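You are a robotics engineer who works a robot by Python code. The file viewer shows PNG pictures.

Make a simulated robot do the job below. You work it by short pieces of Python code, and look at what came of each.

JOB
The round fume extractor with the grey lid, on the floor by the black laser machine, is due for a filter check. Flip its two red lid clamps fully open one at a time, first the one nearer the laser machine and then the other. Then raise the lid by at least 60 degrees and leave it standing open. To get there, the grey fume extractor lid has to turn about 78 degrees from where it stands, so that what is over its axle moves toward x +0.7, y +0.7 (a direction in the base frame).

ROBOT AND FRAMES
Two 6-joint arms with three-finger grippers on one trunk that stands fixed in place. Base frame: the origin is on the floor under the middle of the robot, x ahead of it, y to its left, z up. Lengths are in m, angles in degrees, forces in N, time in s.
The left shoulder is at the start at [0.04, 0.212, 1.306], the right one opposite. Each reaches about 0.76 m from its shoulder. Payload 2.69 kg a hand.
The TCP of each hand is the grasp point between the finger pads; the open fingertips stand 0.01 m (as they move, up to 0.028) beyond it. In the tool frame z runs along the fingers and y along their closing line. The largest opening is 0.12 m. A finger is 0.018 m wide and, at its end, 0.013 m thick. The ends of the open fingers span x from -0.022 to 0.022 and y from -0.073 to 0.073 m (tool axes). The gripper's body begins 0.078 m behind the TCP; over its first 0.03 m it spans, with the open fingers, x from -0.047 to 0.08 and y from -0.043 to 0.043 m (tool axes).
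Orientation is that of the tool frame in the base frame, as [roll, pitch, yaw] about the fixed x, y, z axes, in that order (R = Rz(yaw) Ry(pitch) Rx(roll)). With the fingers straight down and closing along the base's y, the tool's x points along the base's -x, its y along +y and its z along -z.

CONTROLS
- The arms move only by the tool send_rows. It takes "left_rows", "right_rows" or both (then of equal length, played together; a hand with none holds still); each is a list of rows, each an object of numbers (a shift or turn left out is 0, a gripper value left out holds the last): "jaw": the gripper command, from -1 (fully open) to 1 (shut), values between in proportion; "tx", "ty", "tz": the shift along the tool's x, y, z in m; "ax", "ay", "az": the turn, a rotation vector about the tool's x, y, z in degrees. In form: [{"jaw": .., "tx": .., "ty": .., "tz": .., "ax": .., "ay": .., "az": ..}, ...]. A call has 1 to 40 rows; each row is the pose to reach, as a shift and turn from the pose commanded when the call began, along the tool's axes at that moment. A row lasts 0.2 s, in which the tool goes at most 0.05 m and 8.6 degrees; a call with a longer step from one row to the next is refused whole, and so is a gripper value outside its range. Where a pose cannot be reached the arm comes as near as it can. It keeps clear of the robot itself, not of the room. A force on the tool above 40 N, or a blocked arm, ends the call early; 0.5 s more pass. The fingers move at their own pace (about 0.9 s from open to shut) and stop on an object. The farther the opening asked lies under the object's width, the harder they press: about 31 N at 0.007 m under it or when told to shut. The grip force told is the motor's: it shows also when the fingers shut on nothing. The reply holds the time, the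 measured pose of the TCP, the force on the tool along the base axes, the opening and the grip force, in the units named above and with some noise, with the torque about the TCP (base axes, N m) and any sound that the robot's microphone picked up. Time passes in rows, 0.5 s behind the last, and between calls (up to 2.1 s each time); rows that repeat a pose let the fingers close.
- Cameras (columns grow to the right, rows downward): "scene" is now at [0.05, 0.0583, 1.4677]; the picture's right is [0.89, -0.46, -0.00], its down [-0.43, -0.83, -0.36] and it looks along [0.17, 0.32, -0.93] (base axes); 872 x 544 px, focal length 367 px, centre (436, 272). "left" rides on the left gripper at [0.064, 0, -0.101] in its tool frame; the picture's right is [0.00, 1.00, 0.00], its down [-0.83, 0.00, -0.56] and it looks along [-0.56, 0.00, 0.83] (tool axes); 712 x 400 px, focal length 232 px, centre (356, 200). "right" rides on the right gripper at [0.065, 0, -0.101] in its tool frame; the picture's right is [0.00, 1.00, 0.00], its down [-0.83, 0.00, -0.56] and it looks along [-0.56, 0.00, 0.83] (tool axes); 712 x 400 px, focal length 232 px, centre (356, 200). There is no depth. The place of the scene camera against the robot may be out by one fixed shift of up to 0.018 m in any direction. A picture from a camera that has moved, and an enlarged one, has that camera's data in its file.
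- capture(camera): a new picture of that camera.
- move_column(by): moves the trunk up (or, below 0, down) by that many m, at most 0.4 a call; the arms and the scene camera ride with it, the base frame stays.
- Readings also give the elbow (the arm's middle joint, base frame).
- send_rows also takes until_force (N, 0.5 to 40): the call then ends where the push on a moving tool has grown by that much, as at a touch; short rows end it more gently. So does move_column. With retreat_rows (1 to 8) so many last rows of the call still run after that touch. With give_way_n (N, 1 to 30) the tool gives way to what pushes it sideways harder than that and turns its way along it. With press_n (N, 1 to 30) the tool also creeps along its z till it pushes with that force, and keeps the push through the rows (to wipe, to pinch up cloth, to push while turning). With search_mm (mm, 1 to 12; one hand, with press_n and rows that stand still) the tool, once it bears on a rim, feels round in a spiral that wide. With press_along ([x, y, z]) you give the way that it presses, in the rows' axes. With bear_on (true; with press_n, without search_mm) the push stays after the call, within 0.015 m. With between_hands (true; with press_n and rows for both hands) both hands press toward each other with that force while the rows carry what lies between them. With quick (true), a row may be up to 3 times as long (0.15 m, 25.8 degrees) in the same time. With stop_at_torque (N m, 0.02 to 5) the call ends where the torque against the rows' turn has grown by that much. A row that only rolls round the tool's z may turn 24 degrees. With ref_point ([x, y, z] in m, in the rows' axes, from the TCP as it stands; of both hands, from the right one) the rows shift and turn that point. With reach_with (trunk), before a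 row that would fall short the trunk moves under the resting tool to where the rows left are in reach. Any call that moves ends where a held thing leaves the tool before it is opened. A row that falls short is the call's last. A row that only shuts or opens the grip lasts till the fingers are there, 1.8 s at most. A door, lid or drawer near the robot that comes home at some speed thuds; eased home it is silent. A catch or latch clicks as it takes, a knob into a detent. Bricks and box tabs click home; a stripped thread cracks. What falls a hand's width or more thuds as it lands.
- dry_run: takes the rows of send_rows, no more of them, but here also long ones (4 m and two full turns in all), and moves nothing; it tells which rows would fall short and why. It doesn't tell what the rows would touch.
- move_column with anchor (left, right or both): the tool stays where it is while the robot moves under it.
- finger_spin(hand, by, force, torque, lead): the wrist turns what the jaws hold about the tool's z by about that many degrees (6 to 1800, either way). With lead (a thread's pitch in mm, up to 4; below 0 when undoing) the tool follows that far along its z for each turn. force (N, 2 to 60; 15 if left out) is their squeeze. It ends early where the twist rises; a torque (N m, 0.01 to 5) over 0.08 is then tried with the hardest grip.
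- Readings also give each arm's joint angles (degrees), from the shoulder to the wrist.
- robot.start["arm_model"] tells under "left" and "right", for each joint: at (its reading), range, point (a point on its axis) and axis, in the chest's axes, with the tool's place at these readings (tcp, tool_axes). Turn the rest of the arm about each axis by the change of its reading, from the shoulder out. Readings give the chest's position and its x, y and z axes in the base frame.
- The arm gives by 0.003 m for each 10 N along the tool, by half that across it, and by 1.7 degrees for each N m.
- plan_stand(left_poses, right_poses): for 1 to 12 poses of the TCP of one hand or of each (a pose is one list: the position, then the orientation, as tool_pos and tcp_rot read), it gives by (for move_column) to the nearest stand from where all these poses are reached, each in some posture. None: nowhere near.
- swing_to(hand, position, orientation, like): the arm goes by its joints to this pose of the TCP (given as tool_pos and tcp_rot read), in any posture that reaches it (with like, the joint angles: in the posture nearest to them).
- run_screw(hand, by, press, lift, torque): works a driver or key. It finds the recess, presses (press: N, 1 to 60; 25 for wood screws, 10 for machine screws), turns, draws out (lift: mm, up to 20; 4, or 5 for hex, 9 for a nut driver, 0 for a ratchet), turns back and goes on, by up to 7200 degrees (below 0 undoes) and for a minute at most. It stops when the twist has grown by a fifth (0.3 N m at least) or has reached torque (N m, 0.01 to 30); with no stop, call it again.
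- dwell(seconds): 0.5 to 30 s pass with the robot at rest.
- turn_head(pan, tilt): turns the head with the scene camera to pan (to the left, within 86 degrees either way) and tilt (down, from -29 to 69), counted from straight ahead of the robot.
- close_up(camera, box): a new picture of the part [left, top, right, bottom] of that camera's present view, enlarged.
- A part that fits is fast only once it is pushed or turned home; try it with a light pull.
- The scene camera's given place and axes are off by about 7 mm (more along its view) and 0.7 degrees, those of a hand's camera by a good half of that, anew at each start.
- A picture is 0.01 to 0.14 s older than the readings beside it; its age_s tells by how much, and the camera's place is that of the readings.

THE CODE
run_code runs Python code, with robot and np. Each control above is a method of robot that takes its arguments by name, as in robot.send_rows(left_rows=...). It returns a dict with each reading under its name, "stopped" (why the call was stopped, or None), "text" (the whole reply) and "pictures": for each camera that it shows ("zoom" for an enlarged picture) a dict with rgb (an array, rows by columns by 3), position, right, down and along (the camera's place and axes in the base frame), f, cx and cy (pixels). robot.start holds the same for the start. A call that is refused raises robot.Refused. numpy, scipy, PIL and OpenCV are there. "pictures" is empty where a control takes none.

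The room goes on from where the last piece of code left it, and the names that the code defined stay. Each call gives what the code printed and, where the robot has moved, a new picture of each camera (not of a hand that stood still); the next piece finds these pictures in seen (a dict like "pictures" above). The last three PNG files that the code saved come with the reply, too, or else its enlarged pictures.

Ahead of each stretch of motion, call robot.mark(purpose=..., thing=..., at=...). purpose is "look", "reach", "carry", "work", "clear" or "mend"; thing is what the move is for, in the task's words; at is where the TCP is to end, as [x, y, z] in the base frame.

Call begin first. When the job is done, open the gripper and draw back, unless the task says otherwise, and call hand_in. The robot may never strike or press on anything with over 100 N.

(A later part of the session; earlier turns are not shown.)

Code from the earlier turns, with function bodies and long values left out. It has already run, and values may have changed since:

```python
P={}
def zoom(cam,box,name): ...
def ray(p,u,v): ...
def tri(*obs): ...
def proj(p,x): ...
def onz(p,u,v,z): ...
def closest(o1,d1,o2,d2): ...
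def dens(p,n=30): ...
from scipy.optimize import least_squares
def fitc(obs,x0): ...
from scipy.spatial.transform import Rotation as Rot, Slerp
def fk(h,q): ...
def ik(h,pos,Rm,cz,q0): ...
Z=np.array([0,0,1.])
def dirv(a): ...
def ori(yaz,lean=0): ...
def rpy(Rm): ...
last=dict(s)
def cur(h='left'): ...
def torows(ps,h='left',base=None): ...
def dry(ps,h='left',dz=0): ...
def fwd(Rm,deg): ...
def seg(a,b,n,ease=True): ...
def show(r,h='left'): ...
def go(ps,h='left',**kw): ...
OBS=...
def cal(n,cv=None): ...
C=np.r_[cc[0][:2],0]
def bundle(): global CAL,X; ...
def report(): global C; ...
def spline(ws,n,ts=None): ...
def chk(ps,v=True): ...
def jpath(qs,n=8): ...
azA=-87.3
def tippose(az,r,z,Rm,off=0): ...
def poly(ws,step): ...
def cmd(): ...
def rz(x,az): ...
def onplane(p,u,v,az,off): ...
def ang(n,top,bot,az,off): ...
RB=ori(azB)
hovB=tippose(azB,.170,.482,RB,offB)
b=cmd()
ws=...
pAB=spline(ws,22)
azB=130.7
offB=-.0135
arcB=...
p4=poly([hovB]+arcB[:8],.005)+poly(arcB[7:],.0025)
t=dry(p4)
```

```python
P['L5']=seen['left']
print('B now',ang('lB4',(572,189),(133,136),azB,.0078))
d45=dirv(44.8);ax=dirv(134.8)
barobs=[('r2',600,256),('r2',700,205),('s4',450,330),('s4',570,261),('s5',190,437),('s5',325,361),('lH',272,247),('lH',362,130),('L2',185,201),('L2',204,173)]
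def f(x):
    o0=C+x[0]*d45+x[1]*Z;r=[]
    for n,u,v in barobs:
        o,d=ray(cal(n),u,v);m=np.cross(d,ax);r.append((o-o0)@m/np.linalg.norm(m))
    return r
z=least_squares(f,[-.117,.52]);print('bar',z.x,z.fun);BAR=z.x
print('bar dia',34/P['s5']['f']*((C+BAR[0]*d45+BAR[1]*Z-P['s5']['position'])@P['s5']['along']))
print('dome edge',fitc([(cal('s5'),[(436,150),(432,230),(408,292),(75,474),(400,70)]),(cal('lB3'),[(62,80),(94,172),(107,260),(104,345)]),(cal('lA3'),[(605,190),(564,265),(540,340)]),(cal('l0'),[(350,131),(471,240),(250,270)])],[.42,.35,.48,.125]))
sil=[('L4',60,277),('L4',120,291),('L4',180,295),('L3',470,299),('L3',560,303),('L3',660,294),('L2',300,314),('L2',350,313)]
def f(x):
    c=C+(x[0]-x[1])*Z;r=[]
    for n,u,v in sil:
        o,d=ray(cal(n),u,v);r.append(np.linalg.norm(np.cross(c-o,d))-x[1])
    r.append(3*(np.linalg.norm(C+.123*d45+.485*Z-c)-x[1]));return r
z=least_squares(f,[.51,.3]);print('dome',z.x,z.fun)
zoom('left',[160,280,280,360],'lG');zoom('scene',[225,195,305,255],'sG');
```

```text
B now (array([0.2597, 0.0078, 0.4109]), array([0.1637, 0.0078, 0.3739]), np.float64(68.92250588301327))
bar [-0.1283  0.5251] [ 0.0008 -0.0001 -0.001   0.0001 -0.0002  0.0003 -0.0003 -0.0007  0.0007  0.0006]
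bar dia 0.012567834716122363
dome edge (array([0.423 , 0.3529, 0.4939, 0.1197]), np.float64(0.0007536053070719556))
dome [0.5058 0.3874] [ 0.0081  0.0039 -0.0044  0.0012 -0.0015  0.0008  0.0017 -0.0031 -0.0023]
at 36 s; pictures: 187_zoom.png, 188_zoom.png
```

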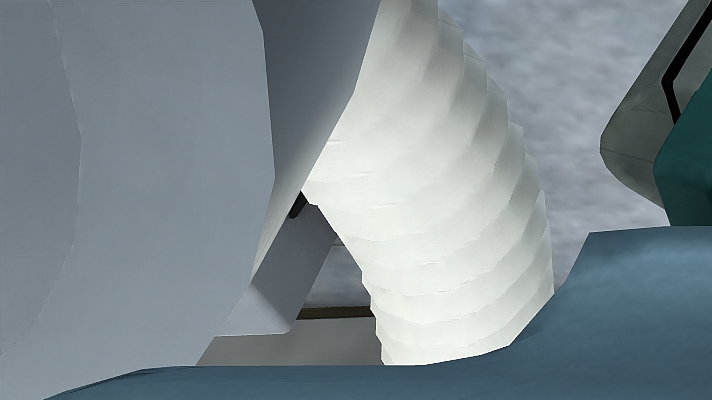

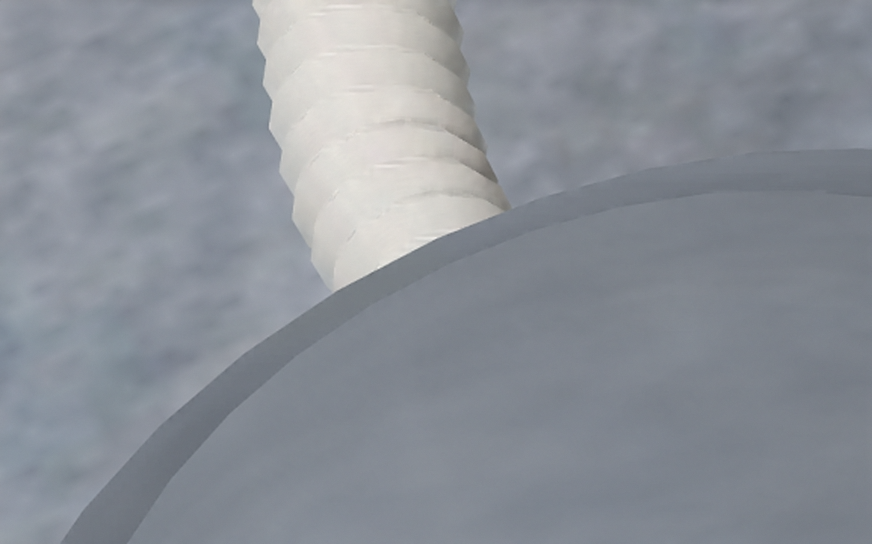

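```python
HG=np.array([.168,.428])
def barpos(ph,hg=None):
    hg=HG if hg is None else hg
    v=BAR-hg;a=np.radians(ph);w=np.array([v[0]*np.cos(a)+v[1]*np.sin(a),-v[0]*np.sin(a)+v[1]*np.cos(a)])+hg
    return C+w[0]*d45+w[1]*Z
def hori(al,be): return ori(44.8,al)@Rot.from_euler('y',-be,degrees=True).as_matrix()
GD=.008
def hpose(ph,al,be):
    Rm=hori(al,be);return (barpos(ph)-GD*Rm[:,2],Rm)
for be in(12,20):
  for ph in(0,15,30,45,60,70,80):
    o=[]
    for al in(15,25,35,45,55):
        q,e,el=ik('left',*hpose(ph,al,be),.906,[10,15,0,100,0,-90,-40])
        o.append('%d:%s%s'%(al,q[[0,1,3,5]].round().astype(int),'X' if e>.001 or (q[1]<0 and q[0]<35) else ' '))
    print(be,ph,barpos(ph),*o)
hs1=[(312,300),(300,270),(306,232),(335,197),(380,160),(440,132)];hs2=[(259,215),(255,185),(265,150),(295,110),(340,65),(400,20)]
for q in hs2[:5]:
    o,d=ray(cal('S2'),*q);D=dens([(398,168),(418,190),(427,215),(415,255),(385,290),(345,320)]);e=[closest(o,d,*ray(cal('L'),*a)) for a in D];i=np.argmin(e);print('hose',tri((cal('S2'),*q),(cal('L'),*D[i])))
```

```text
12 0 [0.3337 0.2634 0.5251] 15:[  -3   16  130 -107]  25:[ -9   7 134 -99]  35:[-16  -2 135 -85]X 45:[-22 -10 133 -66]X 55:[-28 -15 128 -47]X
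12 15 [0.3587 0.2883 0.5985] 15:[   9   31  133 -115]X 25:[   4   20  138 -115]X 35:[  -1    9  142 -107]  45:[ -9  -1 143 -91]X 55:[-17  -9 140 -70]X
12 30 [0.3963 0.3256 0.6603] 15:[  21   42  125 -115]X 25:[  17   38  133 -115]X 35:[  13   28  138 -115]X 45:[   8   17  142 -109]  55:[  0   9 143 -94] 
12 45 [0.444  0.373  0.7062] 15:[  34   44  109 -115]X 25:[  31   41  118 -115]X 35:[  27   37  125 -115]X 45:[  21   32  131 -110]  55:[  14   27  135 -101] 
12 60 [0.4985 0.4271 0.7331] 15:[  52   38   83 -115]X 25:[  46   37   95 -114]  35:[  39   38  105 -109]  45:[  32   38  113 -102]  55:[ 24  36 119 -94] 
12 70 [0.5368 0.4651 0.7396] 15:[  66   34   59 -109]  25:[  56   36   76 -106]  35:[  47   37   88 -101]  45:[ 39  38  98 -94]  55:[ 31  38 105 -86] 
12 80 [0.5753 0.5033 0.7366] 15:[ 89  32  12 -83]X 25:[ 68  33  49 -93]  35:[ 56  35  68 -90]  45:[ 47  36  80 -84]  55:[ 38  37  88 -76] 
20 0 [0.3337 0.2634 0.5251] 15:[ -9  26 132 -94]  25:[-15  17 135 -88]  35:[-20   8 136 -77]  45:[-26   0 134 -61]  55:[-31  -6 129 -44]X
20 15 [0.3587 0.2883 0.5985] 15:[   3   39  134 -102]  25:[  -1   32  140 -102]  35:[ -7  23 144 -97]  45:[-14  12 144 -85]X 55:[-21   4 142 -67] 
20 30 [0.3963 0.3256 0.6603] 15:[  18   48  126 -106]  25:[  13   45  134 -105]  35:[   8   40  140 -103]  45:[  1  32 144 -99]  55:[ -6  23 144 -87]X
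20 45 [0.444  0.373  0.7062] 15:[  33   47  109 -110]  25:[  27   49  118 -105]  35:[  21   48  126 -100]  45:[ 14  46 133 -96]  55:[  7  42 136 -90] 
20 60 [0.4985 0.4271 0.7331] 15:[  49   42   84 -111]  25:[  42   45   96 -105]  35:[ 34  47 106 -97]  45:[ 26  48 114 -90]  55:[ 18  47 120 -82] 
20 70 [0.5368 0.4651 0.7396] 15:[  62   39   62 -105]  25:[  52   41   78 -100]  35:[ 43  43  90 -93]  45:[ 34  45  99 -85]  55:[ 26  46 105 -76] 
20 80 [0.5753 0.5033 0.7366] 15:[ 88  35  12 -82]X 25:[ 65  38  51 -90]  35:[ 53  40  69 -86]  45:[ 43  42  80 -78]  55:[ 35  43  88 -69] 
hose (array([0.6301, 0.5693, 0.3564]), [0.0004, 0.0004])
hose (array([0.7432, 0.64  , 0.3381]), [0.0005, 0.0005])
hose (array([0.8562, 0.6495, 0.3649]), [0.0002, 0.0002])
hose (array([1.0022, 0.6049, 0.4006]), [0.0006, 0.0006])
hose (array([1.0737, 0.4643, 0.5107]), [0.001, 0.001])
at 36 s; pictures: none, as the robot has not moved
```

```python
GD=.011;BE=20
g0=hpose(0,36,BE);pre=(g0[0]-.04*g0[1][:,2],g0[1])
def alpha(ph): return float(np.interp(ph,[0,10,20,45,80],[36,29,27,27,25]))
b=cmd()
ws=[b,tippose(azB,.222,.46,ori(124),offB+.004),(np.array([.285,.43,.565]),ori(90,12)@Rot.from_euler('y',-12,degrees=True).as_matrix()),(np.array([.288,.32,.585]),ori(58,27)@Rot.from_euler('y',-18,degrees=True).as_matrix()),pre]
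pH=spline(ws,20)
chk(pH+[g0]+[hpose(a,alpha(a),BE) for a in range(8,81,8)])
print(max(np.degrees(Rot.from_matrix(a[1].T@c[1]).magnitude()) for a,c in zip([b]+pH,pH)))
```

```text
[0.2876 0.5336 0.4367] [  2.  51.   0.  67.  53. -78.  22.] 0.0 [0.0754 0.4409 0.7224]
[0.2901 0.5306 0.4509] [  2.  53.   0.  70.  54. -80.  23.] 0.0 [0.073  0.4462 0.7288]
[0.2929 0.5263 0.468 ] [  1.  55.   0.  74.  56. -82.  24.] 0.0 [0.0703 0.4525 0.7371]
[0.2953 0.5202 0.4865] [ -0.  58.   0.  79.  58. -84.  25.] 0.0 [0.0662 0.4597 0.7472]
[0.2964 0.5113 0.5045] [ -3.  61.   0.  86.  60. -84.  27.] 0.0 [0.0599 0.4677 0.7596]
[0.2958 0.4994 0.5208] [ -7.  65.   0.  93.  61. -83.  29.] 0.0 [0.0521 0.4766 0.7757]
[0.2938 0.4844 0.5351] [-12.  69.   0. 102.  61. -80.  32.] 0.0 [0.045  0.4861 0.7967]
[0.2908 0.4668 0.5472] [-18.  75.   0. 111.  60. -75.  36.] 0.0 [0.0421 0.495  0.8231]
[0.2874 0.4471 0.5575] [-25.  81.   0. 120.  55. -71.  41.] 0.0 [0.0462 0.5017 0.8523]
[0.2846 0.4262 0.5665] [-29.  85.   0. 128.  49. -69.  44.] 0.0 [0.0513 0.5039 0.8679]
[0.2829 0.4048 0.5746] [-27.  79.   0. 134.  42. -77.  39.] 0.0 [0.0393 0.4997 0.8419]
[0.2825 0.3834 0.581 ] [-24.  70.   0. 140.  36. -85.  30.] 0.0 [0.0251 0.4874 0.801 ]
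[0.2832 0.3622 0.5852] [-21.  60.   0. 144.  29. -92.  18.] 0.0 [0.0136 0.4657 0.7571]
[0.285  0.3417 0.5867] [-17.  50.   0. 144.  25. -96.   5.] 0.0112 [0.0099 0.4358 0.7153]
[0.2876 0.3223 0.5853] [-16.  40.   0. 144.  18. -98.  -8.] 0.0185 [0.0049 0.3995 0.6799]
[0.2908 0.3044 0.5816] [-16.  30.   0. 144.  10. -97. -20.] 0.0217 [-0.0053  0.3578  0.6524]
[0.2941 0.2884 0.5766] [-18.  21.   0. 144.   3. -93. -31.] 0.0212 [-0.0201  0.3161  0.6353]
[0.2971 0.2747 0.5715] [-21.  14.   0. 144.  -2. -88. -39.] 0.0183 [-0.0348  0.2811  0.6278]
[0.2996 0.2638 0.5671] [-23.   9.   0. 144.  -5. -84. -45.] 0.0145 [-0.0457  0.2559  0.6258]
[0.3014 0.256  0.5639] [-24.   5.   0. 144.  -6. -81. -49.] 0.0113 [-0.0526  0.2396  0.6259]
[0.3267 0.2618 0.5335] [-21.   7.   0. 137.  -5. -77. -47.] 0.0 [-0.0393  0.2496  0.6231]
[0.339  0.274  0.5743] [-11.  20.   0. 142.   8. -95. -37.] 0.0 [0.0142 0.3116 0.6283]
[0.3548 0.2897 0.6122] [  -2.   31.    0.  142.   22. -103.  -27.] 0.0 [0.061  0.3646 0.6532]
[0.3739 0.3087 0.6465] [   7.   40.    0.  140.   34. -105.  -21.] 0.0 [0.0943 0.4023 0.6862]
[0.3962 0.3308 0.6766] [  14.   46.    0.  134.   42. -105.  -20.] 0.0 [0.1172 0.4245 0.7156]
[0.4212 0.3556 0.7021] [  22.   49.    0.  126.   47. -105.  -24.] 0.0 [0.137  0.4334 0.7362]
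[0.4485 0.3828 0.7224] [  29.   49.    0.  117.   48. -105.  -31.] 0.0 [0.1587 0.4324 0.7492]
[0.4776 0.4116 0.7372] [  37.   47.    0.  105.   45. -105.  -41.] 0.0 [0.1835 0.425  0.7604]
[0.5079 0.4417 0.7462] [  45.   44.    0.   91.   41. -104.  -51.] 0.0 [0.2097 0.4148 0.7748]
[0.5387 0.4723 0.7491] [  54.   41.    0.   74.   35. -100.  -61.] 0.0 [0.2359 0.4034 0.7965]
[0.5695 0.5029 0.746 ] [ 65.  38.   0.  52.  29. -91. -72.] 0.0 [0.2619 0.3917 0.8329]
left hand would fall short: row 14, 15, 16, 17, 18, 19, 20 (row 14: joint 3 at its end (1 is at the shoulder); short by 0.018 m and 5.0 degrees; another posture of the arm reaches the last pose; with reach_with the robot looks for a place from which the rows are in reach)
8.614618497087267
at 36 s; pictures: scene
```

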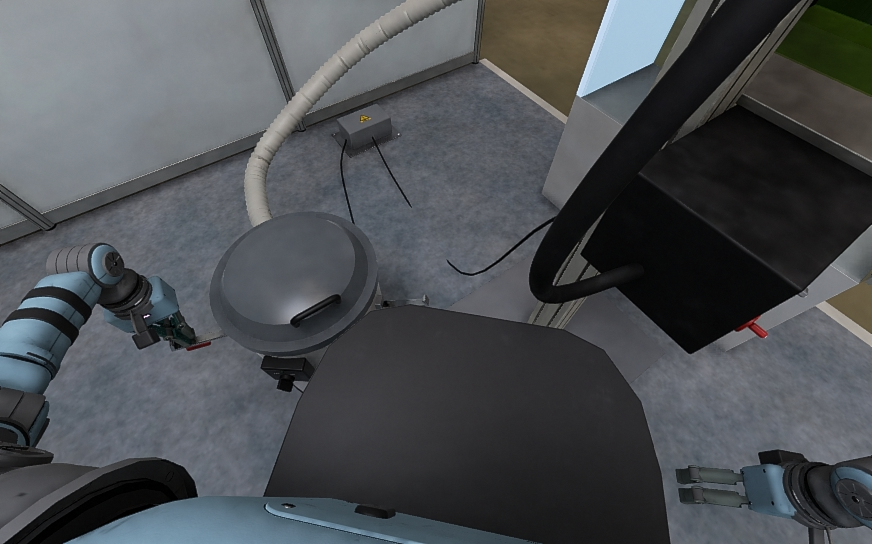

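```python
BE=18
def alpha(ph): return float(np.interp(ph,[0,10,45,80],[29,26,25,24]))
g0=hpose(0,29,BE);Rp_=hori(26,16);pre=(g0[0]-.034*g0[1][:,2],Rp_)
ws=[b,tippose(azB,.222,.455,ori(123),offB+.006),(np.array([.29,.44,.545]),ori(90,5)@Rot.from_euler('y',-6,degrees=True).as_matrix()),(np.array([.298,.33,.567]),ori(59,17)@Rot.from_euler('y',-12,degrees=True).as_matrix()),pre]
pH=spline(ws,21)
chk(pH+[g0]+[hpose(a,alpha(a),BE) for a in range(8,81,8)])
print(max(np.degrees(Rot.from_matrix(a[1].T@c[1]).magnitude()) for a,c in zip([b]+pH,pH)))
def clear(p,Rm,w):
    pts=[(x,w/2+y,z) for x in(-.024,0,.024) for y in(0,.013) for z in(.028,.01)]+[(x,-w/2-y,z) for x in(-.009,.009) for y in(0,.013) for z in(.028,.01)]
    W=p+np.array(pts)@Rm.T;r_=np.linalg.norm((W-C)[:,:2],axis=1)
    lid=np.where(r_<.165,W[:,2]-np.interp(r_,[0,.06,.12,.143,.165],[.515,.51,.494,.461,.461]),9).min()
    v=W-barpos(0);v-=np.outer(np.clip(v@ax,-.04,.04),ax)
    return round(lid,3),round(np.linalg.norm(v,axis=1).min()-.0063,3)
wd=np.interp(range(21),[0,7,13,20],[0,0,.034,.034])
print([tuple(map(float,clear(p,Rm,w))) for (p,Rm),w in zip(pH+[g0],list(wd)+[.034])])
```

```text
[0.2872 0.5336 0.4353] [  2.  51.   0.  67.  53. -78.  22.] 0.0 [0.0752 0.4404 0.7218]
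[0.2892 0.5305 0.4474] [  2.  53.   0.  70.  54. -80.  22.] 0.0 [0.0725 0.445  0.7272]
[0.2914 0.5263 0.4619] [  1.  54.   0.  74.  56. -81.  23.] 0.0 [0.0696 0.4505 0.7342]
[0.2934 0.5206 0.4777] [ -1.  57.   0.  78.  57. -83.  24.] 0.0 [0.0662 0.4566 0.7425]
[0.2947 0.5126 0.4933] [ -2.  59.   0.  83.  59. -84.  24.] 0.0 [0.0616 0.4631 0.7521]
[0.2948 0.5019 0.5075] [ -5.  62.   0.  89.  61. -84.  25.] 0.0 [0.056  0.4699 0.763 ]
[0.294  0.4886 0.5199] [ -8.  65.   0.  95.  62. -83.  25.] 0.0 [0.05   0.4766 0.7754]
[0.2925 0.4728 0.5303] [-11.  67.   0. 102.  62. -81.  24.] 0.0 [0.045  0.4827 0.7884]
[0.2909 0.4552 0.539 ] [-14.  70.   0. 109.  61. -80.  24.] 0.0 [0.0416 0.4872 0.7997]
[0.2899 0.4362 0.5464] [-16.  71.   0. 115.  59. -79.  23.] 0.0 [0.0396 0.4889 0.8042]
[0.2898 0.4167 0.5528] [-16.  69.   0. 121.  55. -82.  21.] 0.0 [0.0376 0.4863 0.7971]
[0.2907 0.3968 0.5582] [-15.  65.   0. 126.  50. -87.  18.] 0.0 [0.0354 0.4782 0.7786]
[0.2923 0.3768 0.5624] [-13.  59.   0. 131.  45. -92.  13.] 0.0 [0.0337 0.4643 0.7526]
[0.2944 0.3572 0.5652] [-11.  53.   0. 135.  39. -98.   6.] 0.0 [0.0327 0.4446 0.7237]
[0.2968 0.3382 0.5667] [ -10.   45.    0.  138.   32. -103.   -1.] 0.0 [0.0315 0.4198 0.6958]
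[0.2994 0.3203 0.567 ] [  -9.   38.    0.  140.   26. -105.   -9.] 0.0 [0.0291 0.3918 0.6712]
[0.3019 0.3037 0.5664] [ -10.   31.    0.  142.   19. -107.  -18.] 0.0 [0.0249 0.3626 0.6516]
[0.3043 0.2889 0.5654] [ -10.   25.    0.  143.   14. -106.  -26.] 0.0 [0.0196 0.3344 0.6371]
[0.3063 0.2762 0.5643] [ -11.   19.    0.  144.    9. -105.  -32.] 0.0 [0.0139 0.3094 0.6275]
[0.308  0.266  0.5633] [ -12.   15.    0.  144.    6. -104.  -38.] 0.0005 [0.0091 0.2889 0.6216]
[0.3092 0.2587 0.5626] [ -12.   12.    0.  144.    3. -102.  -42.] 0.0012 [0.0056 0.274  0.6184]
[0.3277 0.2623 0.5343] [-15.  11.   0. 137.   1. -89. -43.] 0.0 [-0.0099  0.2696  0.6197]
[0.3396 0.2741 0.5748] [  -7.   21.    0.  140.   12. -101.  -36.] 0.0 [0.0341 0.3149 0.6283]
[0.3552 0.2896 0.6125] [   2.   30.    0.  141.   23. -108.  -28.] 0.0 [0.0747 0.3567 0.6501]
[0.3743 0.3085 0.6467] [  10.   38.    0.  138.   33. -110.  -23.] 0.0 [0.107  0.3907 0.68  ]
[0.3966 0.3307 0.6768] [  18.   43.    0.  133.   41. -110.  -22.] 0.0 [0.1309 0.4129 0.7091]
[0.4216 0.3555 0.7023] [  25.   46.    0.  125.   45. -110.  -26.] 0.0 [0.1515 0.4222 0.7309]
[0.449  0.3827 0.7227] [  32.   46.    0.  115.   46. -110.  -33.] 0.0 [0.173  0.4219 0.7464]
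[0.478  0.4115 0.7374] [  40.   44.    0.  103.   43. -109.  -42.] 0.0 [0.1962 0.4159 0.7605]
[0.5082 0.4416 0.7464] [  48.   42.    0.   89.   38. -107.  -52.] 0.0 [0.2203 0.4071 0.7774]
[0.5391 0.4722 0.7493] [  56.   39.    0.   72.   32. -102.  -62.] 0.0 [0.2443 0.397  0.8012]
[0.5699 0.5028 0.7462] [ 68.  37.   0.  50.  25. -92. -73.] 0.0 [0.2682 0.3864 0.84  ]
every row is in reach
7.526497928596136
[(9.0, 0.241), (9.0, 0.234), (9.0, 0.225), (9.0, 0.215), (9.0, 0.203), (9.0, 0.191), (9.0, 0.177), (0.041, 0.162), (0.048, 0.143), (0.052, 0.121), (0.046, 0.099), (0.041, 0.077), (0.044, 0.055), (0.046, 0.034), (0.048, 0.017), (0.049, 0.004), (0.05, 0.006), (0.047, 0.004), (0.047, 0.009), (0.048, 0.013), (0.049, 0.011), (0.014, 0.011)]
at 36 s; pictures: scene
```

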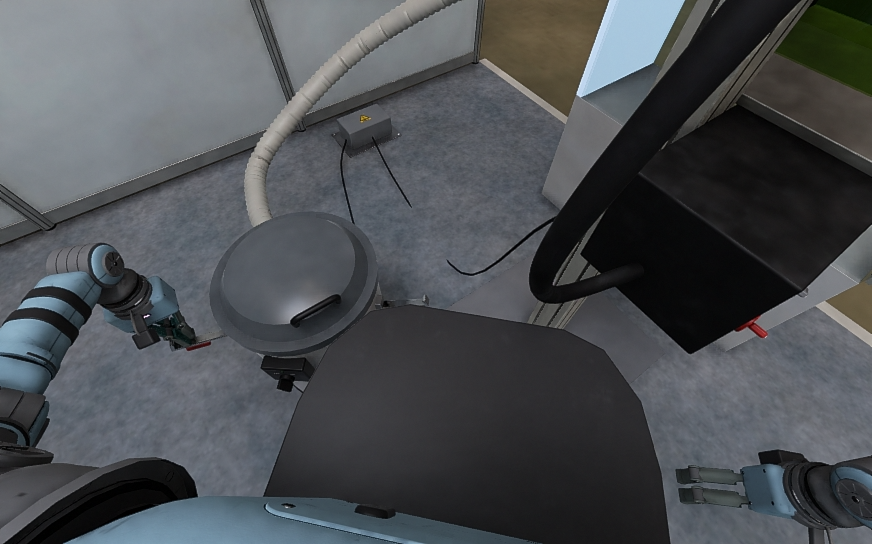

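```python
Rp_=hori(22,15);pre=(barpos(0)-.046*Rp_[:,2],Rp_)
ws=[b,tippose(azB,.222,.455,ori(123),offB+.006),(np.array([.29,.44,.55]),ori(90,4)@Rot.from_euler('y',-6,degrees=True).as_matrix()),(np.array([.296,.33,.578]),ori(59,14)@Rot.from_euler('y',-12,degrees=True).as_matrix()),pre]
pH=spline(ws,21)
cl=[clear(p,Rm,w) for (p,Rm),w in zip(pH,wd)];print(np.min(cl,axis=0))
t=dry(pH+seg(pre,g0,4));print(t)
q=last['left_joint angles']
for e in pH[-7:]:
    q,er,el=ik('left',e[0],e[1],.905,q);print(q.round(),round(er,4))
if 'every row' in t and np.min(cl)>.011:
    robot.mark(purpose='reach',thing='handle of the grey fume extractor lid',at=[float(a) for a in g0[0]])
    r=robot.send_rows(left_rows=torows([(p,Rm,1-w/.06) for (p,Rm),w in zip(pH,wd)],base=b));last.update(r);show(r);print(r['text'].splitlines()[-2:])
    zoom('left',[250,40,470,240],'lH2');zoom('scene',[150,300,240,370],'sB5')
```

```text
[0.044 0.011]
every row is in reach
[  -9.   52.    0.  138.   41. -100.    4.] 0.0
[  -8.   44.    0.  140.   35. -105.   -4.] 0.0
[  -7.   36.    0.  141.   28. -108.  -12.] 0.0
[  -7.   29.    0.  142.   22. -109.  -20.] 0.0
[  -7.   23.    0.  143.   16. -109.  -27.] 0.0
[  -8.   19.    0.  143.   12. -109.  -33.] 0.0
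[  -8.   16.    0.  143.    9. -108.  -37.] 0.0
at 36 s; pictures: scene
```

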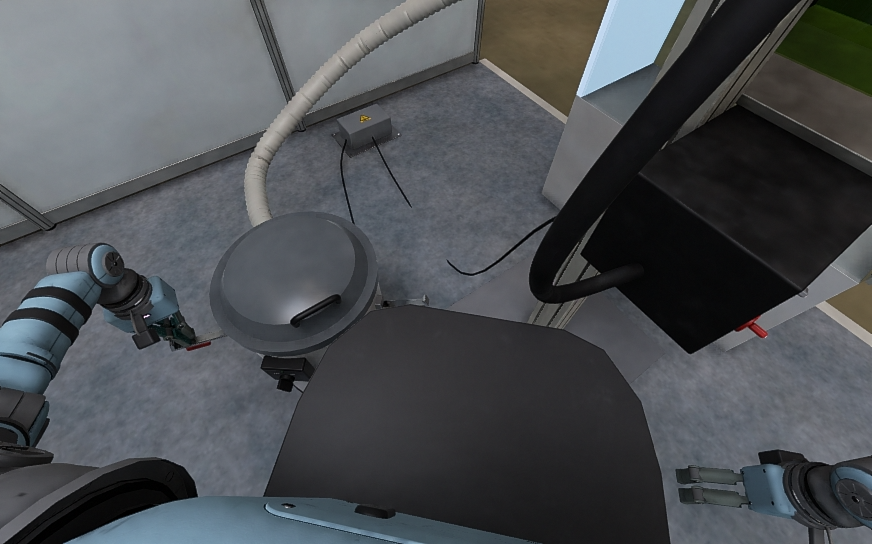

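```python
robot.mark(purpose='reach',thing='handle of the grey fume extractor lid',at=[float(a) for a in g0[0]])
r=robot.send_rows(left_rows=torows([(p,Rm,1-w/.06) for (p,Rm),w in zip(pH,wd)],base=b));last.update(r);show(r);print(r['text'].splitlines()[-2:])
zoom('left',[250,40,470,240],'lH2');zoom('scene',[150,260,370,380],'sB5');
```

```text
{'stopped': None, 'time_s': 40.4, 'left_tool_pos': [0.3137, 0.2616, 0.5668], 'left_tcp_rot': [157.4, 13.7, 129.3], 'left_contact_force': [-0.1, -0.2, 0.2], 'left_torque': [0.0, -0.02, -0.01], 'left_gripper_width': 0.0335, 'left_grasp_force': 0.1, 'left_joint angles': [-7.7, 15.6, 0.0, 142.5, 9.2, -108.3, -37.3], 'left_elbow': [0.0304, 0.2914, 0.6206], "left joints allow a turn about the tool's z of": [130.0, -210.0], 'chest position': [-0.0003, 0.0004, 0.904]}
['chest axes: [[1.0, 0.0, -0.0001], [0.0, 1.0, 0.0004], [0.0001, -0.0004, 1.0]]', 'head pan, tilt: [10.0, 57.9]']
at 40 s; pictures: scene, left, 196_zoom.png, 197_zoom.png
```

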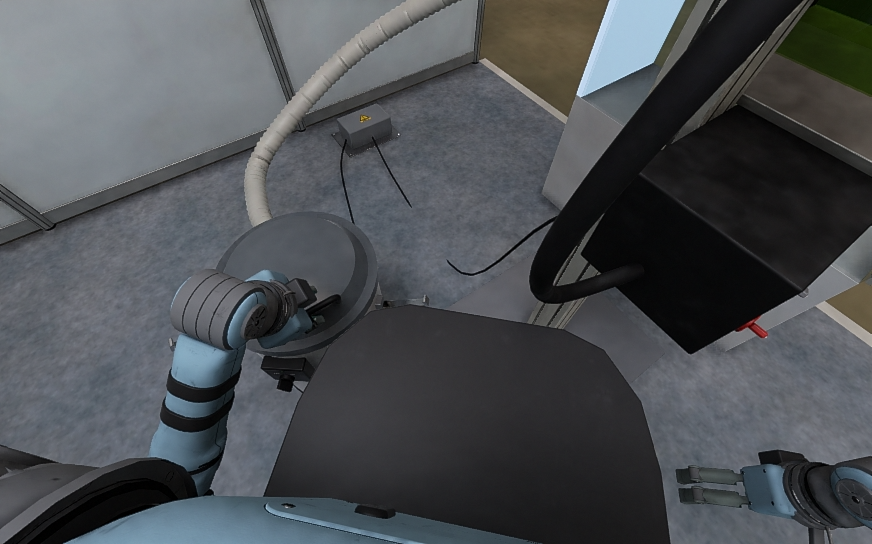

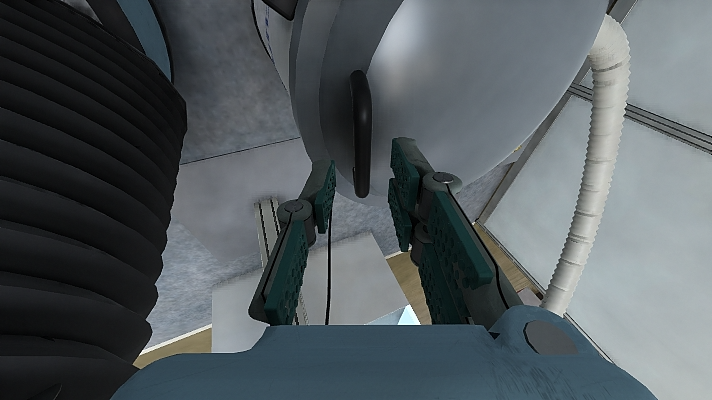

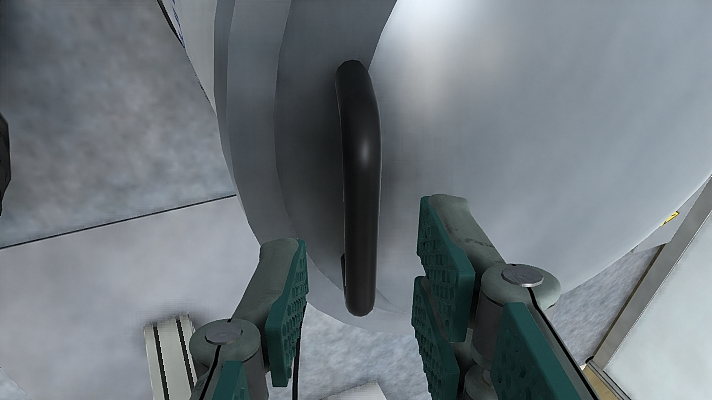

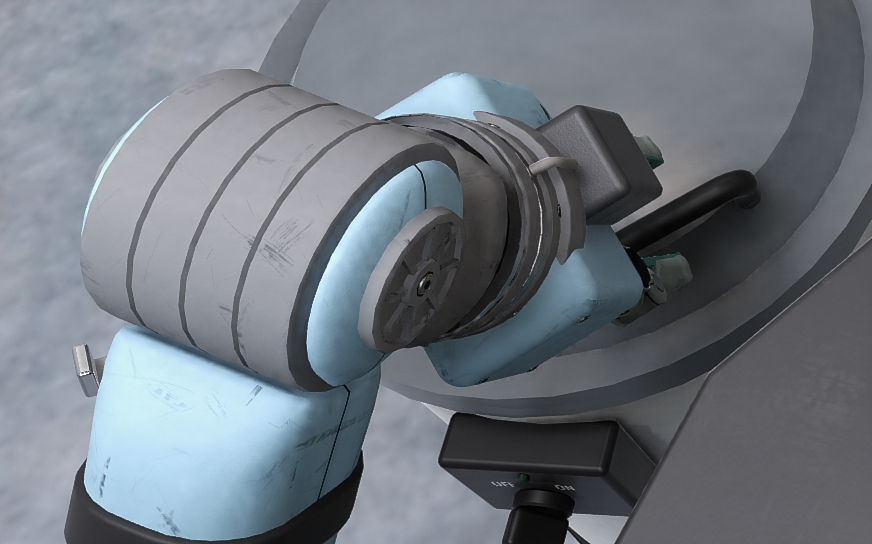

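```python
print([proj(cal('lH2'),barpos(0)+t*ax) for t in(-.03,0,.03)],proj(cal('lH2'),X['H1']),proj(cal('lH2'),X['H2']))
J0=1-.034/.06;JG=1-.0075/.06
pg=[(p,Rm,J0) for p,Rm in seg(pre,g0,5)]+[(g0[0],g0[1],JG)]
robot.mark(purpose='reach',thing='handle of the grey fume extractor lid',at=[float(a) for a in g0[0]])
r=robot.send_rows(left_rows=torows(pg,base=pre));last.update(r);show(r);print(r['text'].splitlines()[-2:])
zoom('left',[250,60,470,260],'lH3');
```

```text
[array([357.3774, 305.0011]), array([357.8249, 246.3565]), array([358.4143, 169.099 ])] [349.969  260.4649] [347.4176  83.9614]
{'stopped': None, 'time_s': 43.4, 'left_tool_pos': [0.3276, 0.2629, 0.5353], 'left_tcp_rot': [149.9, 15.7, 126.1], 'left_contact_force': [0.4, -0.2, 0.3], 'left_torque': [-0.02, 0.0, -0.04], 'left_gripper_width': 0.0116, 'left_grasp_force': 13.9, 'left_joint angles': [-15.3, 11.4, 0.0, 136.5, 1.5, -88.5, -43.0], 'left_elbow': [-0.009, 0.2694, 0.6195], "left joints allow a turn about the tool's z of": [130.0, -210.0], 'chest position': [-0.0004, -0.0007, 0.9056]}
['chest axes: [[1.0, 0.0, -0.0001], [0.0, 1.0, 0.0001], [0.0001, -0.0001, 1.0]]', 'head pan, tilt: [10.0, 57.9]']
at 43 s; pictures: scene, left, 200_zoom.png
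```

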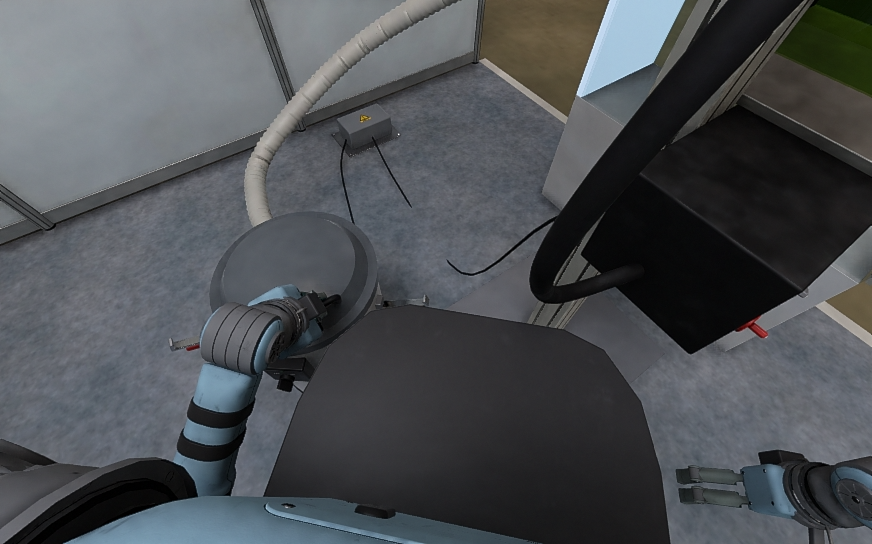

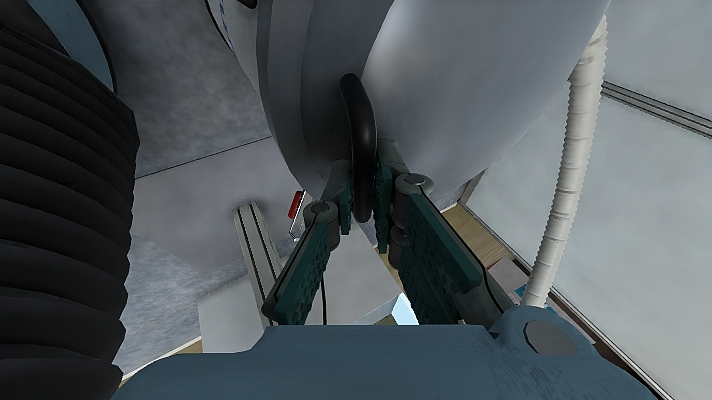

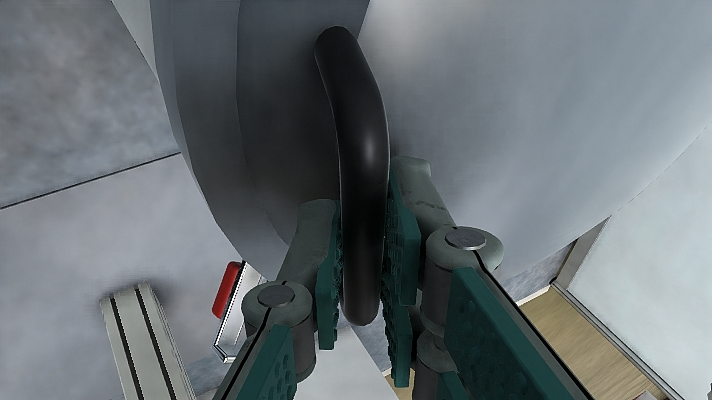

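```python
JG=1-.004/.06
phs=[.2,.7,1.5,2.7,4.3,6.3,8.7,11.5,14.5,17.5,20.5,23.5,26.2,28.4,30]
pl=[(*hpose(a,alpha(a),BE),JG) for a in phs];t=dry(pl);print(t)
if 'every row' in t:
    robot.mark(purpose='work',thing='grey fume extractor lid',at=[float(a) for a in hpose(78,alpha(78),BE)[0]])
    r=robot.send_rows(left_rows=torows(pl,base=g0));last.update(r);show(r);print(r['text'].splitlines()[-2:],pl[-1][0])
    zoom('left',[250,60,470,260],'lH4');zoom('scene',[170,170,440,400],'s6');
```

```text
every row is in reach
{'stopped': None, 'time_s': 47.1, 'left_tool_pos': [0.3854, 0.3206, 0.6766], 'left_tcp_rot': [153.9, 16.5, 126.7], 'left_contact_force': [-16.6, -13.8, 11.3], 'left_torque': [-0.14, 0.23, -0.12], 'left_gripper_width': 0.0116, 'left_grasp_force': 31.0, 'left_joint angles': [16.1, 43.0, 0.0, 135.0, 41.6, -110.9, -20.5], 'left_elbow': [0.1246, 0.4129, 0.7086], "left joints allow a turn about the tool's z of": [150.0, -190.0], 'chest position': [-0.0036, -0.0018, 0.9056]}
['chest axes: [[1.0, 0.0001, 0.0036], [-0.0001, 1.0, 0.0032], [-0.0036, -0.0032, 1.0]]', 'head pan, tilt: [10.0, 57.9]'] [0.3907 0.3249 0.6697]
at 47 s; pictures: scene, left, 204_zoom.png, 205_zoom.png
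```

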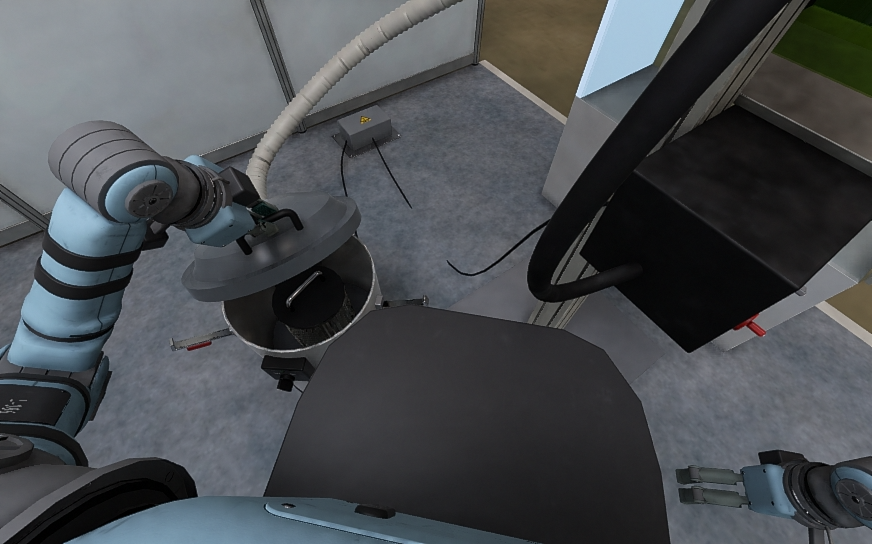

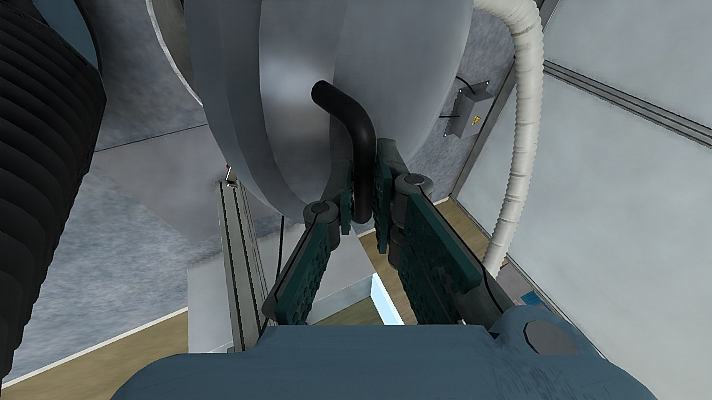

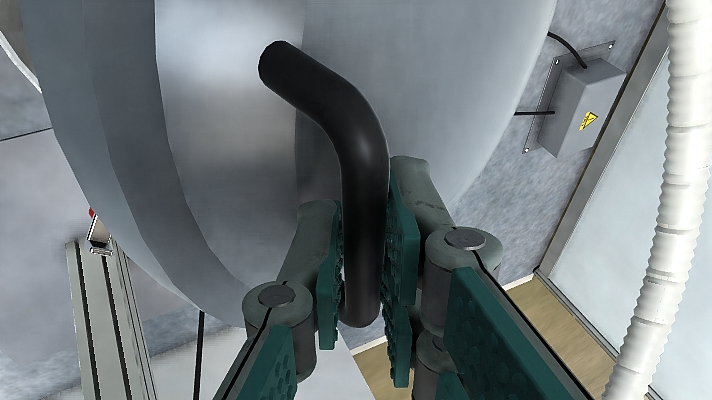

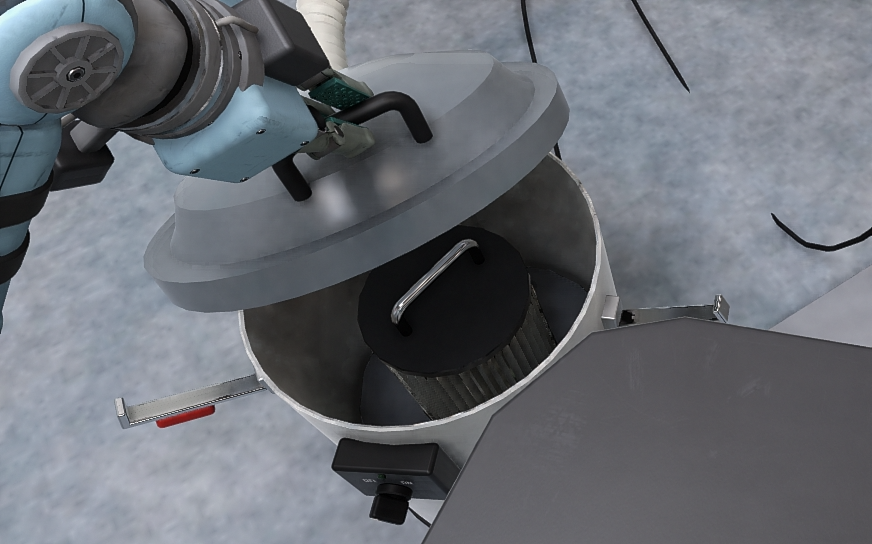

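```python
def lidinv(x,ph,hg):
    H=C+hg[0]*d45+hg[1]*Z;return H+Rot.from_rotvec(-ax*np.radians(ph)).apply(x-H)
def lidfw(x,ph,hg): return lidinv(x,-ph,hg)
print(lidfw(barpos(0),30,HG),barpos(30))
th=np.radians(np.arange(0,360,.1));circ=np.c_[np.cos(th),np.sin(th),0*th]
def cres(n,pts,z,ph,hg,rad=.1592):
    W=lidfw(C+rad*circ+z*Z,ph,hg);p=cal(n);out=[]
    for u,v in pts:
        o,d=ray(p,u,v);e=np.linalg.norm(np.cross(W-o,d),axis=1);i=np.argmin(e)
        m=np.cross(d,W[(i+1)%len(W)]-W[i-1]);out.append((W[i]-o)@m/np.linalg.norm(m))
    return out
top6=[(144,258),(152,276),(175,282),(225,279),(300,259),(365,234),(430,200),(500,155),(545,113),(558,88),(548,70)]
low6=[(185,309),(240,311),(310,293),(400,255),(470,218),(540,165),(568,125)]
topl=[(72,0),(78,100),(106,180),(145,245)];lowl=[(22,50),(58,150),(100,220),(150,275)]
p,Rm=cur();bar30=p+GD*Rm[:,2]
def f(x):
    ph,hg,zl=x[0],x[1:3],x[3]
    r=cres('s6',top6,.461,ph,hg)+cres('s6',low6,zl,ph,hg)+cres('lH4',topl,.461,ph,hg)+cres('lH4',lowl,zl,ph,hg)
    return r+list(lidfw(barpos(0),ph,hg)-bar30)
z=least_squares(f,[30,.17,.445,.43],x_scale=[1,.003,.003,.003]);print(z.x,z.fun.round(4))
J=z.jac;print(np.sqrt(np.diag(np.linalg.inv(J.T@J)))*.001)
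print('drum rim',[np.round([z_,np.mean(cres('s6',[(243,335),(270,385),(330,420),(390,430),(450,424),(598,260),(593,205)],z_,0,HG,.151))],4) for z_ in(.42,.43,.44)])
```

```text
[0.3963 0.3256 0.6603] [0.3963 0.3256 0.6603]
[30.9142  0.1766  0.4485  0.4383] [-0.0015 -0.0006  0.0006  0.0006  0.0006  0.0003  0.0012  0.0013  0.0015  0.0014  0.0015 -0.0006 -0.0008  0.0001  0.001   0.0001 -0.0002  0.0007 -0.0007
 -0.0027 -0.0016  0.0008 -0.0013 -0.0006  0.0007  0.0012  0.0014  0.0005  0.0037]
[0.3616 0.0033 0.0014 0.0006]
drum rim [array([0.42 , 0.002]), array([0.43  , 0.0013]), array([0.44  , 0.0003])]
at 47 s; pictures: none, as the robot has not moved
```

```python
bprev=pl[-1][:2]
HG=np.array([.1745,.4472])
phs=[31.6,33.5,36,39,42.3,45.8,49.4,53,56.6,60.2,63.6,66.8,69.7,72.2,74.3,76,77.2,78]
pl2=[hpose(a,alpha(a),BE) for a in phs];print(hpose(30.8,alpha(30.8),BE)[0],cur()[0]);t=dry(pl2);print(t)
if 'every row' in t:
    robot.mark(purpose='work',thing='grey fume extractor lid',at=[float(a) for a in pl2[-1][0]])
    r=robot.send_rows(left_rows=torows(pl2,base=bprev));last.update(r);show(r);print(r['text'].splitlines()[-2:],pl2[-1][0])
    zoom('left',[200,40,470,260],'lH5');zoom('scene',[130,90,440,400],'s7');
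```

```text
[0.3867 0.3209 0.6786] [0.3854 0.3206 0.6766]
every row is in reach
{'stopped': None, 'time_s': 51.0, 'left_tool_pos': [0.5523, 0.4878, 0.7667], 'left_tcp_rot': [155.7, 16.3, 127.2], 'left_contact_force': [-6.2, -2.4, -3.4], 'left_torque': [-0.14, 0.24, -0.26], 'left_gripper_width': 0.0116, 'left_grasp_force': 30.4, 'left_joint angles': [64.9, 37.6, 0.0, 60.5, 27.8, -100.7, -68.3], 'left_elbow': [0.2592, 0.3894, 0.8314], "left joints allow a turn about the tool's z of": [100.0, -240.0], 'chest position': [0.0005, -0.0, 0.9049]}
['chest axes: [[1.0, 0.0, 0.0001], [0.0, 1.0, -0.0001], [-0.0001, 0.0001, 1.0]]', 'head pan, tilt: [10.0, 57.9]'] [0.5525 0.4855 0.7691]
at 51 s; pictures: scene, left, 209_zoom.png, 210_zoom.png
```

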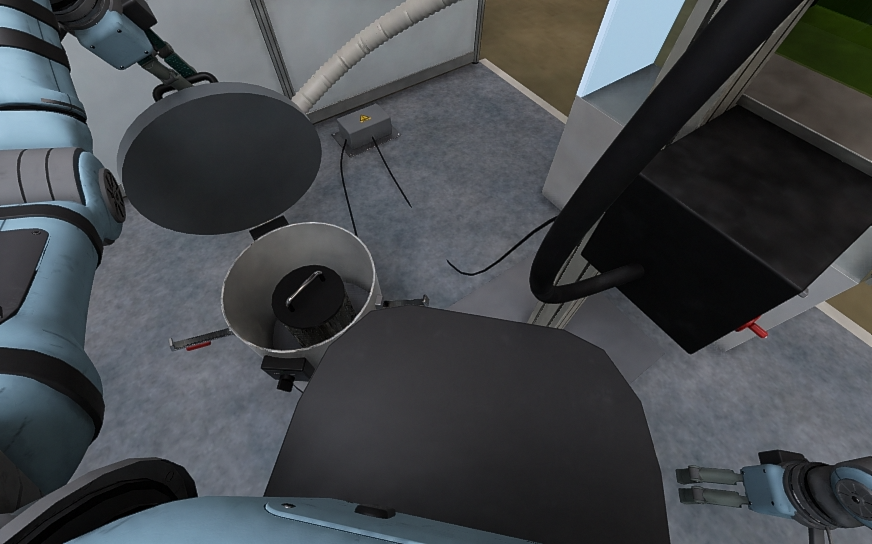

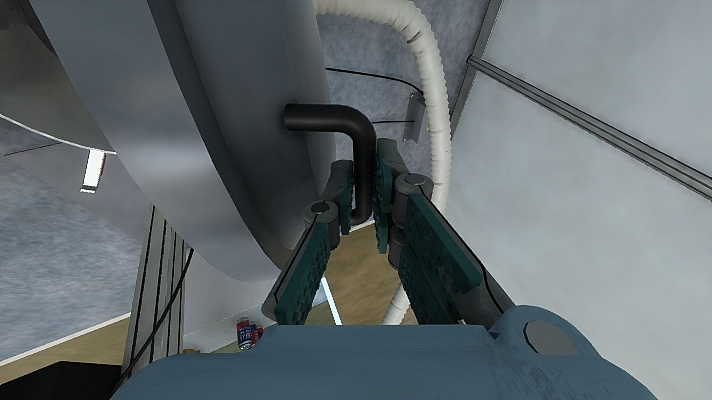

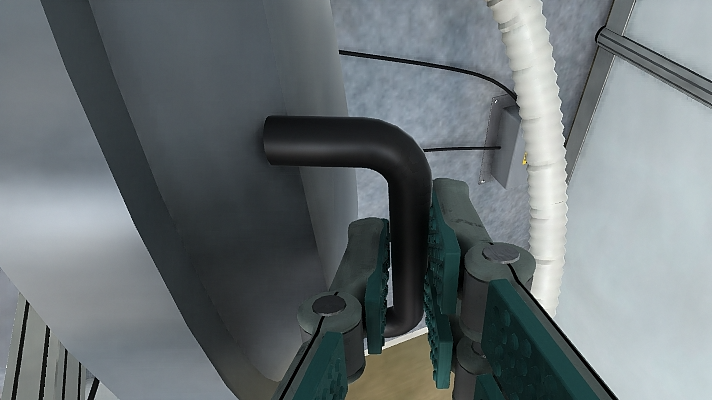

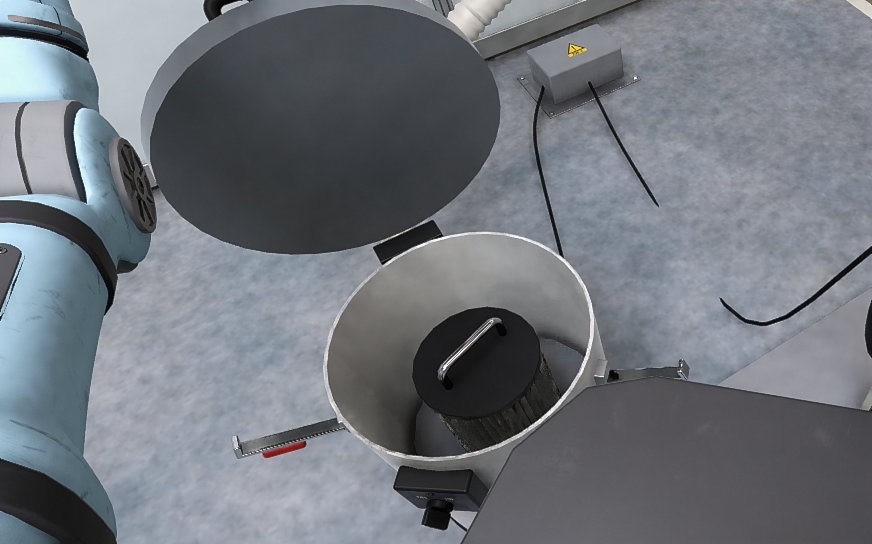

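```python
gE=pl2[-1];JO=1-.026/.06
robot.mark(purpose='clear',thing='grey fume extractor lid',at=[float(a) for a in gE[0]])
r=robot.send_rows(left_rows=[{'jaw':JO}]);last.update(r);show(r);print(r['text'].splitlines()[-2:])
zoom('left',[200,40,470,260],'lH6');zoom('scene',[130,90,440,400],'s8')
low7=[(150,140),(165,195),(220,240),(300,254),(375,244),(430,217),(480,168),(499,105),(480,50),(400,10),(300,10),(200,60)]
z=least_squares(lambda x:cres('s7',low7,.4383,x[0],HG),[78.],diff_step=1e-3);print(z.x,np.abs(z.fun).max())
```

```text
{'stopped': None, 'time_s': 52.5, 'left_tool_pos': [0.5527, 0.4882, 0.7667], 'left_tcp_rot': [155.8, 16.3, 127.0], 'left_contact_force': [0.0, -0.1, 0.0], 'left_mean force': [-0.79, -0.42, -0.49], 'left_torque': [-0.01, -0.02, 0.0], 'left_gripper_width': 0.0264, 'left_grasp_force': 0.0, 'left_joint angles': [64.9, 37.7, 0.0, 60.5, 27.8, -100.5, -68.4], 'left_elbow': [0.2592, 0.3894, 0.8314], "left joints allow a turn about the tool's z of": [100.0, -240.0], 'chest position': [0.0008, -0.0001, 0.905]}
['chest axes: [[1.0, 0.0, -0.0002], [0.0, 1.0, 0.0], [0.0002, 0.0, 1.0]]', 'head pan, tilt: [10.0, 57.9]']
[79.3002] 0.0038517798486462124
at 52 s; pictures: scene, left, 213_zoom.png, 214_zoom.png
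```

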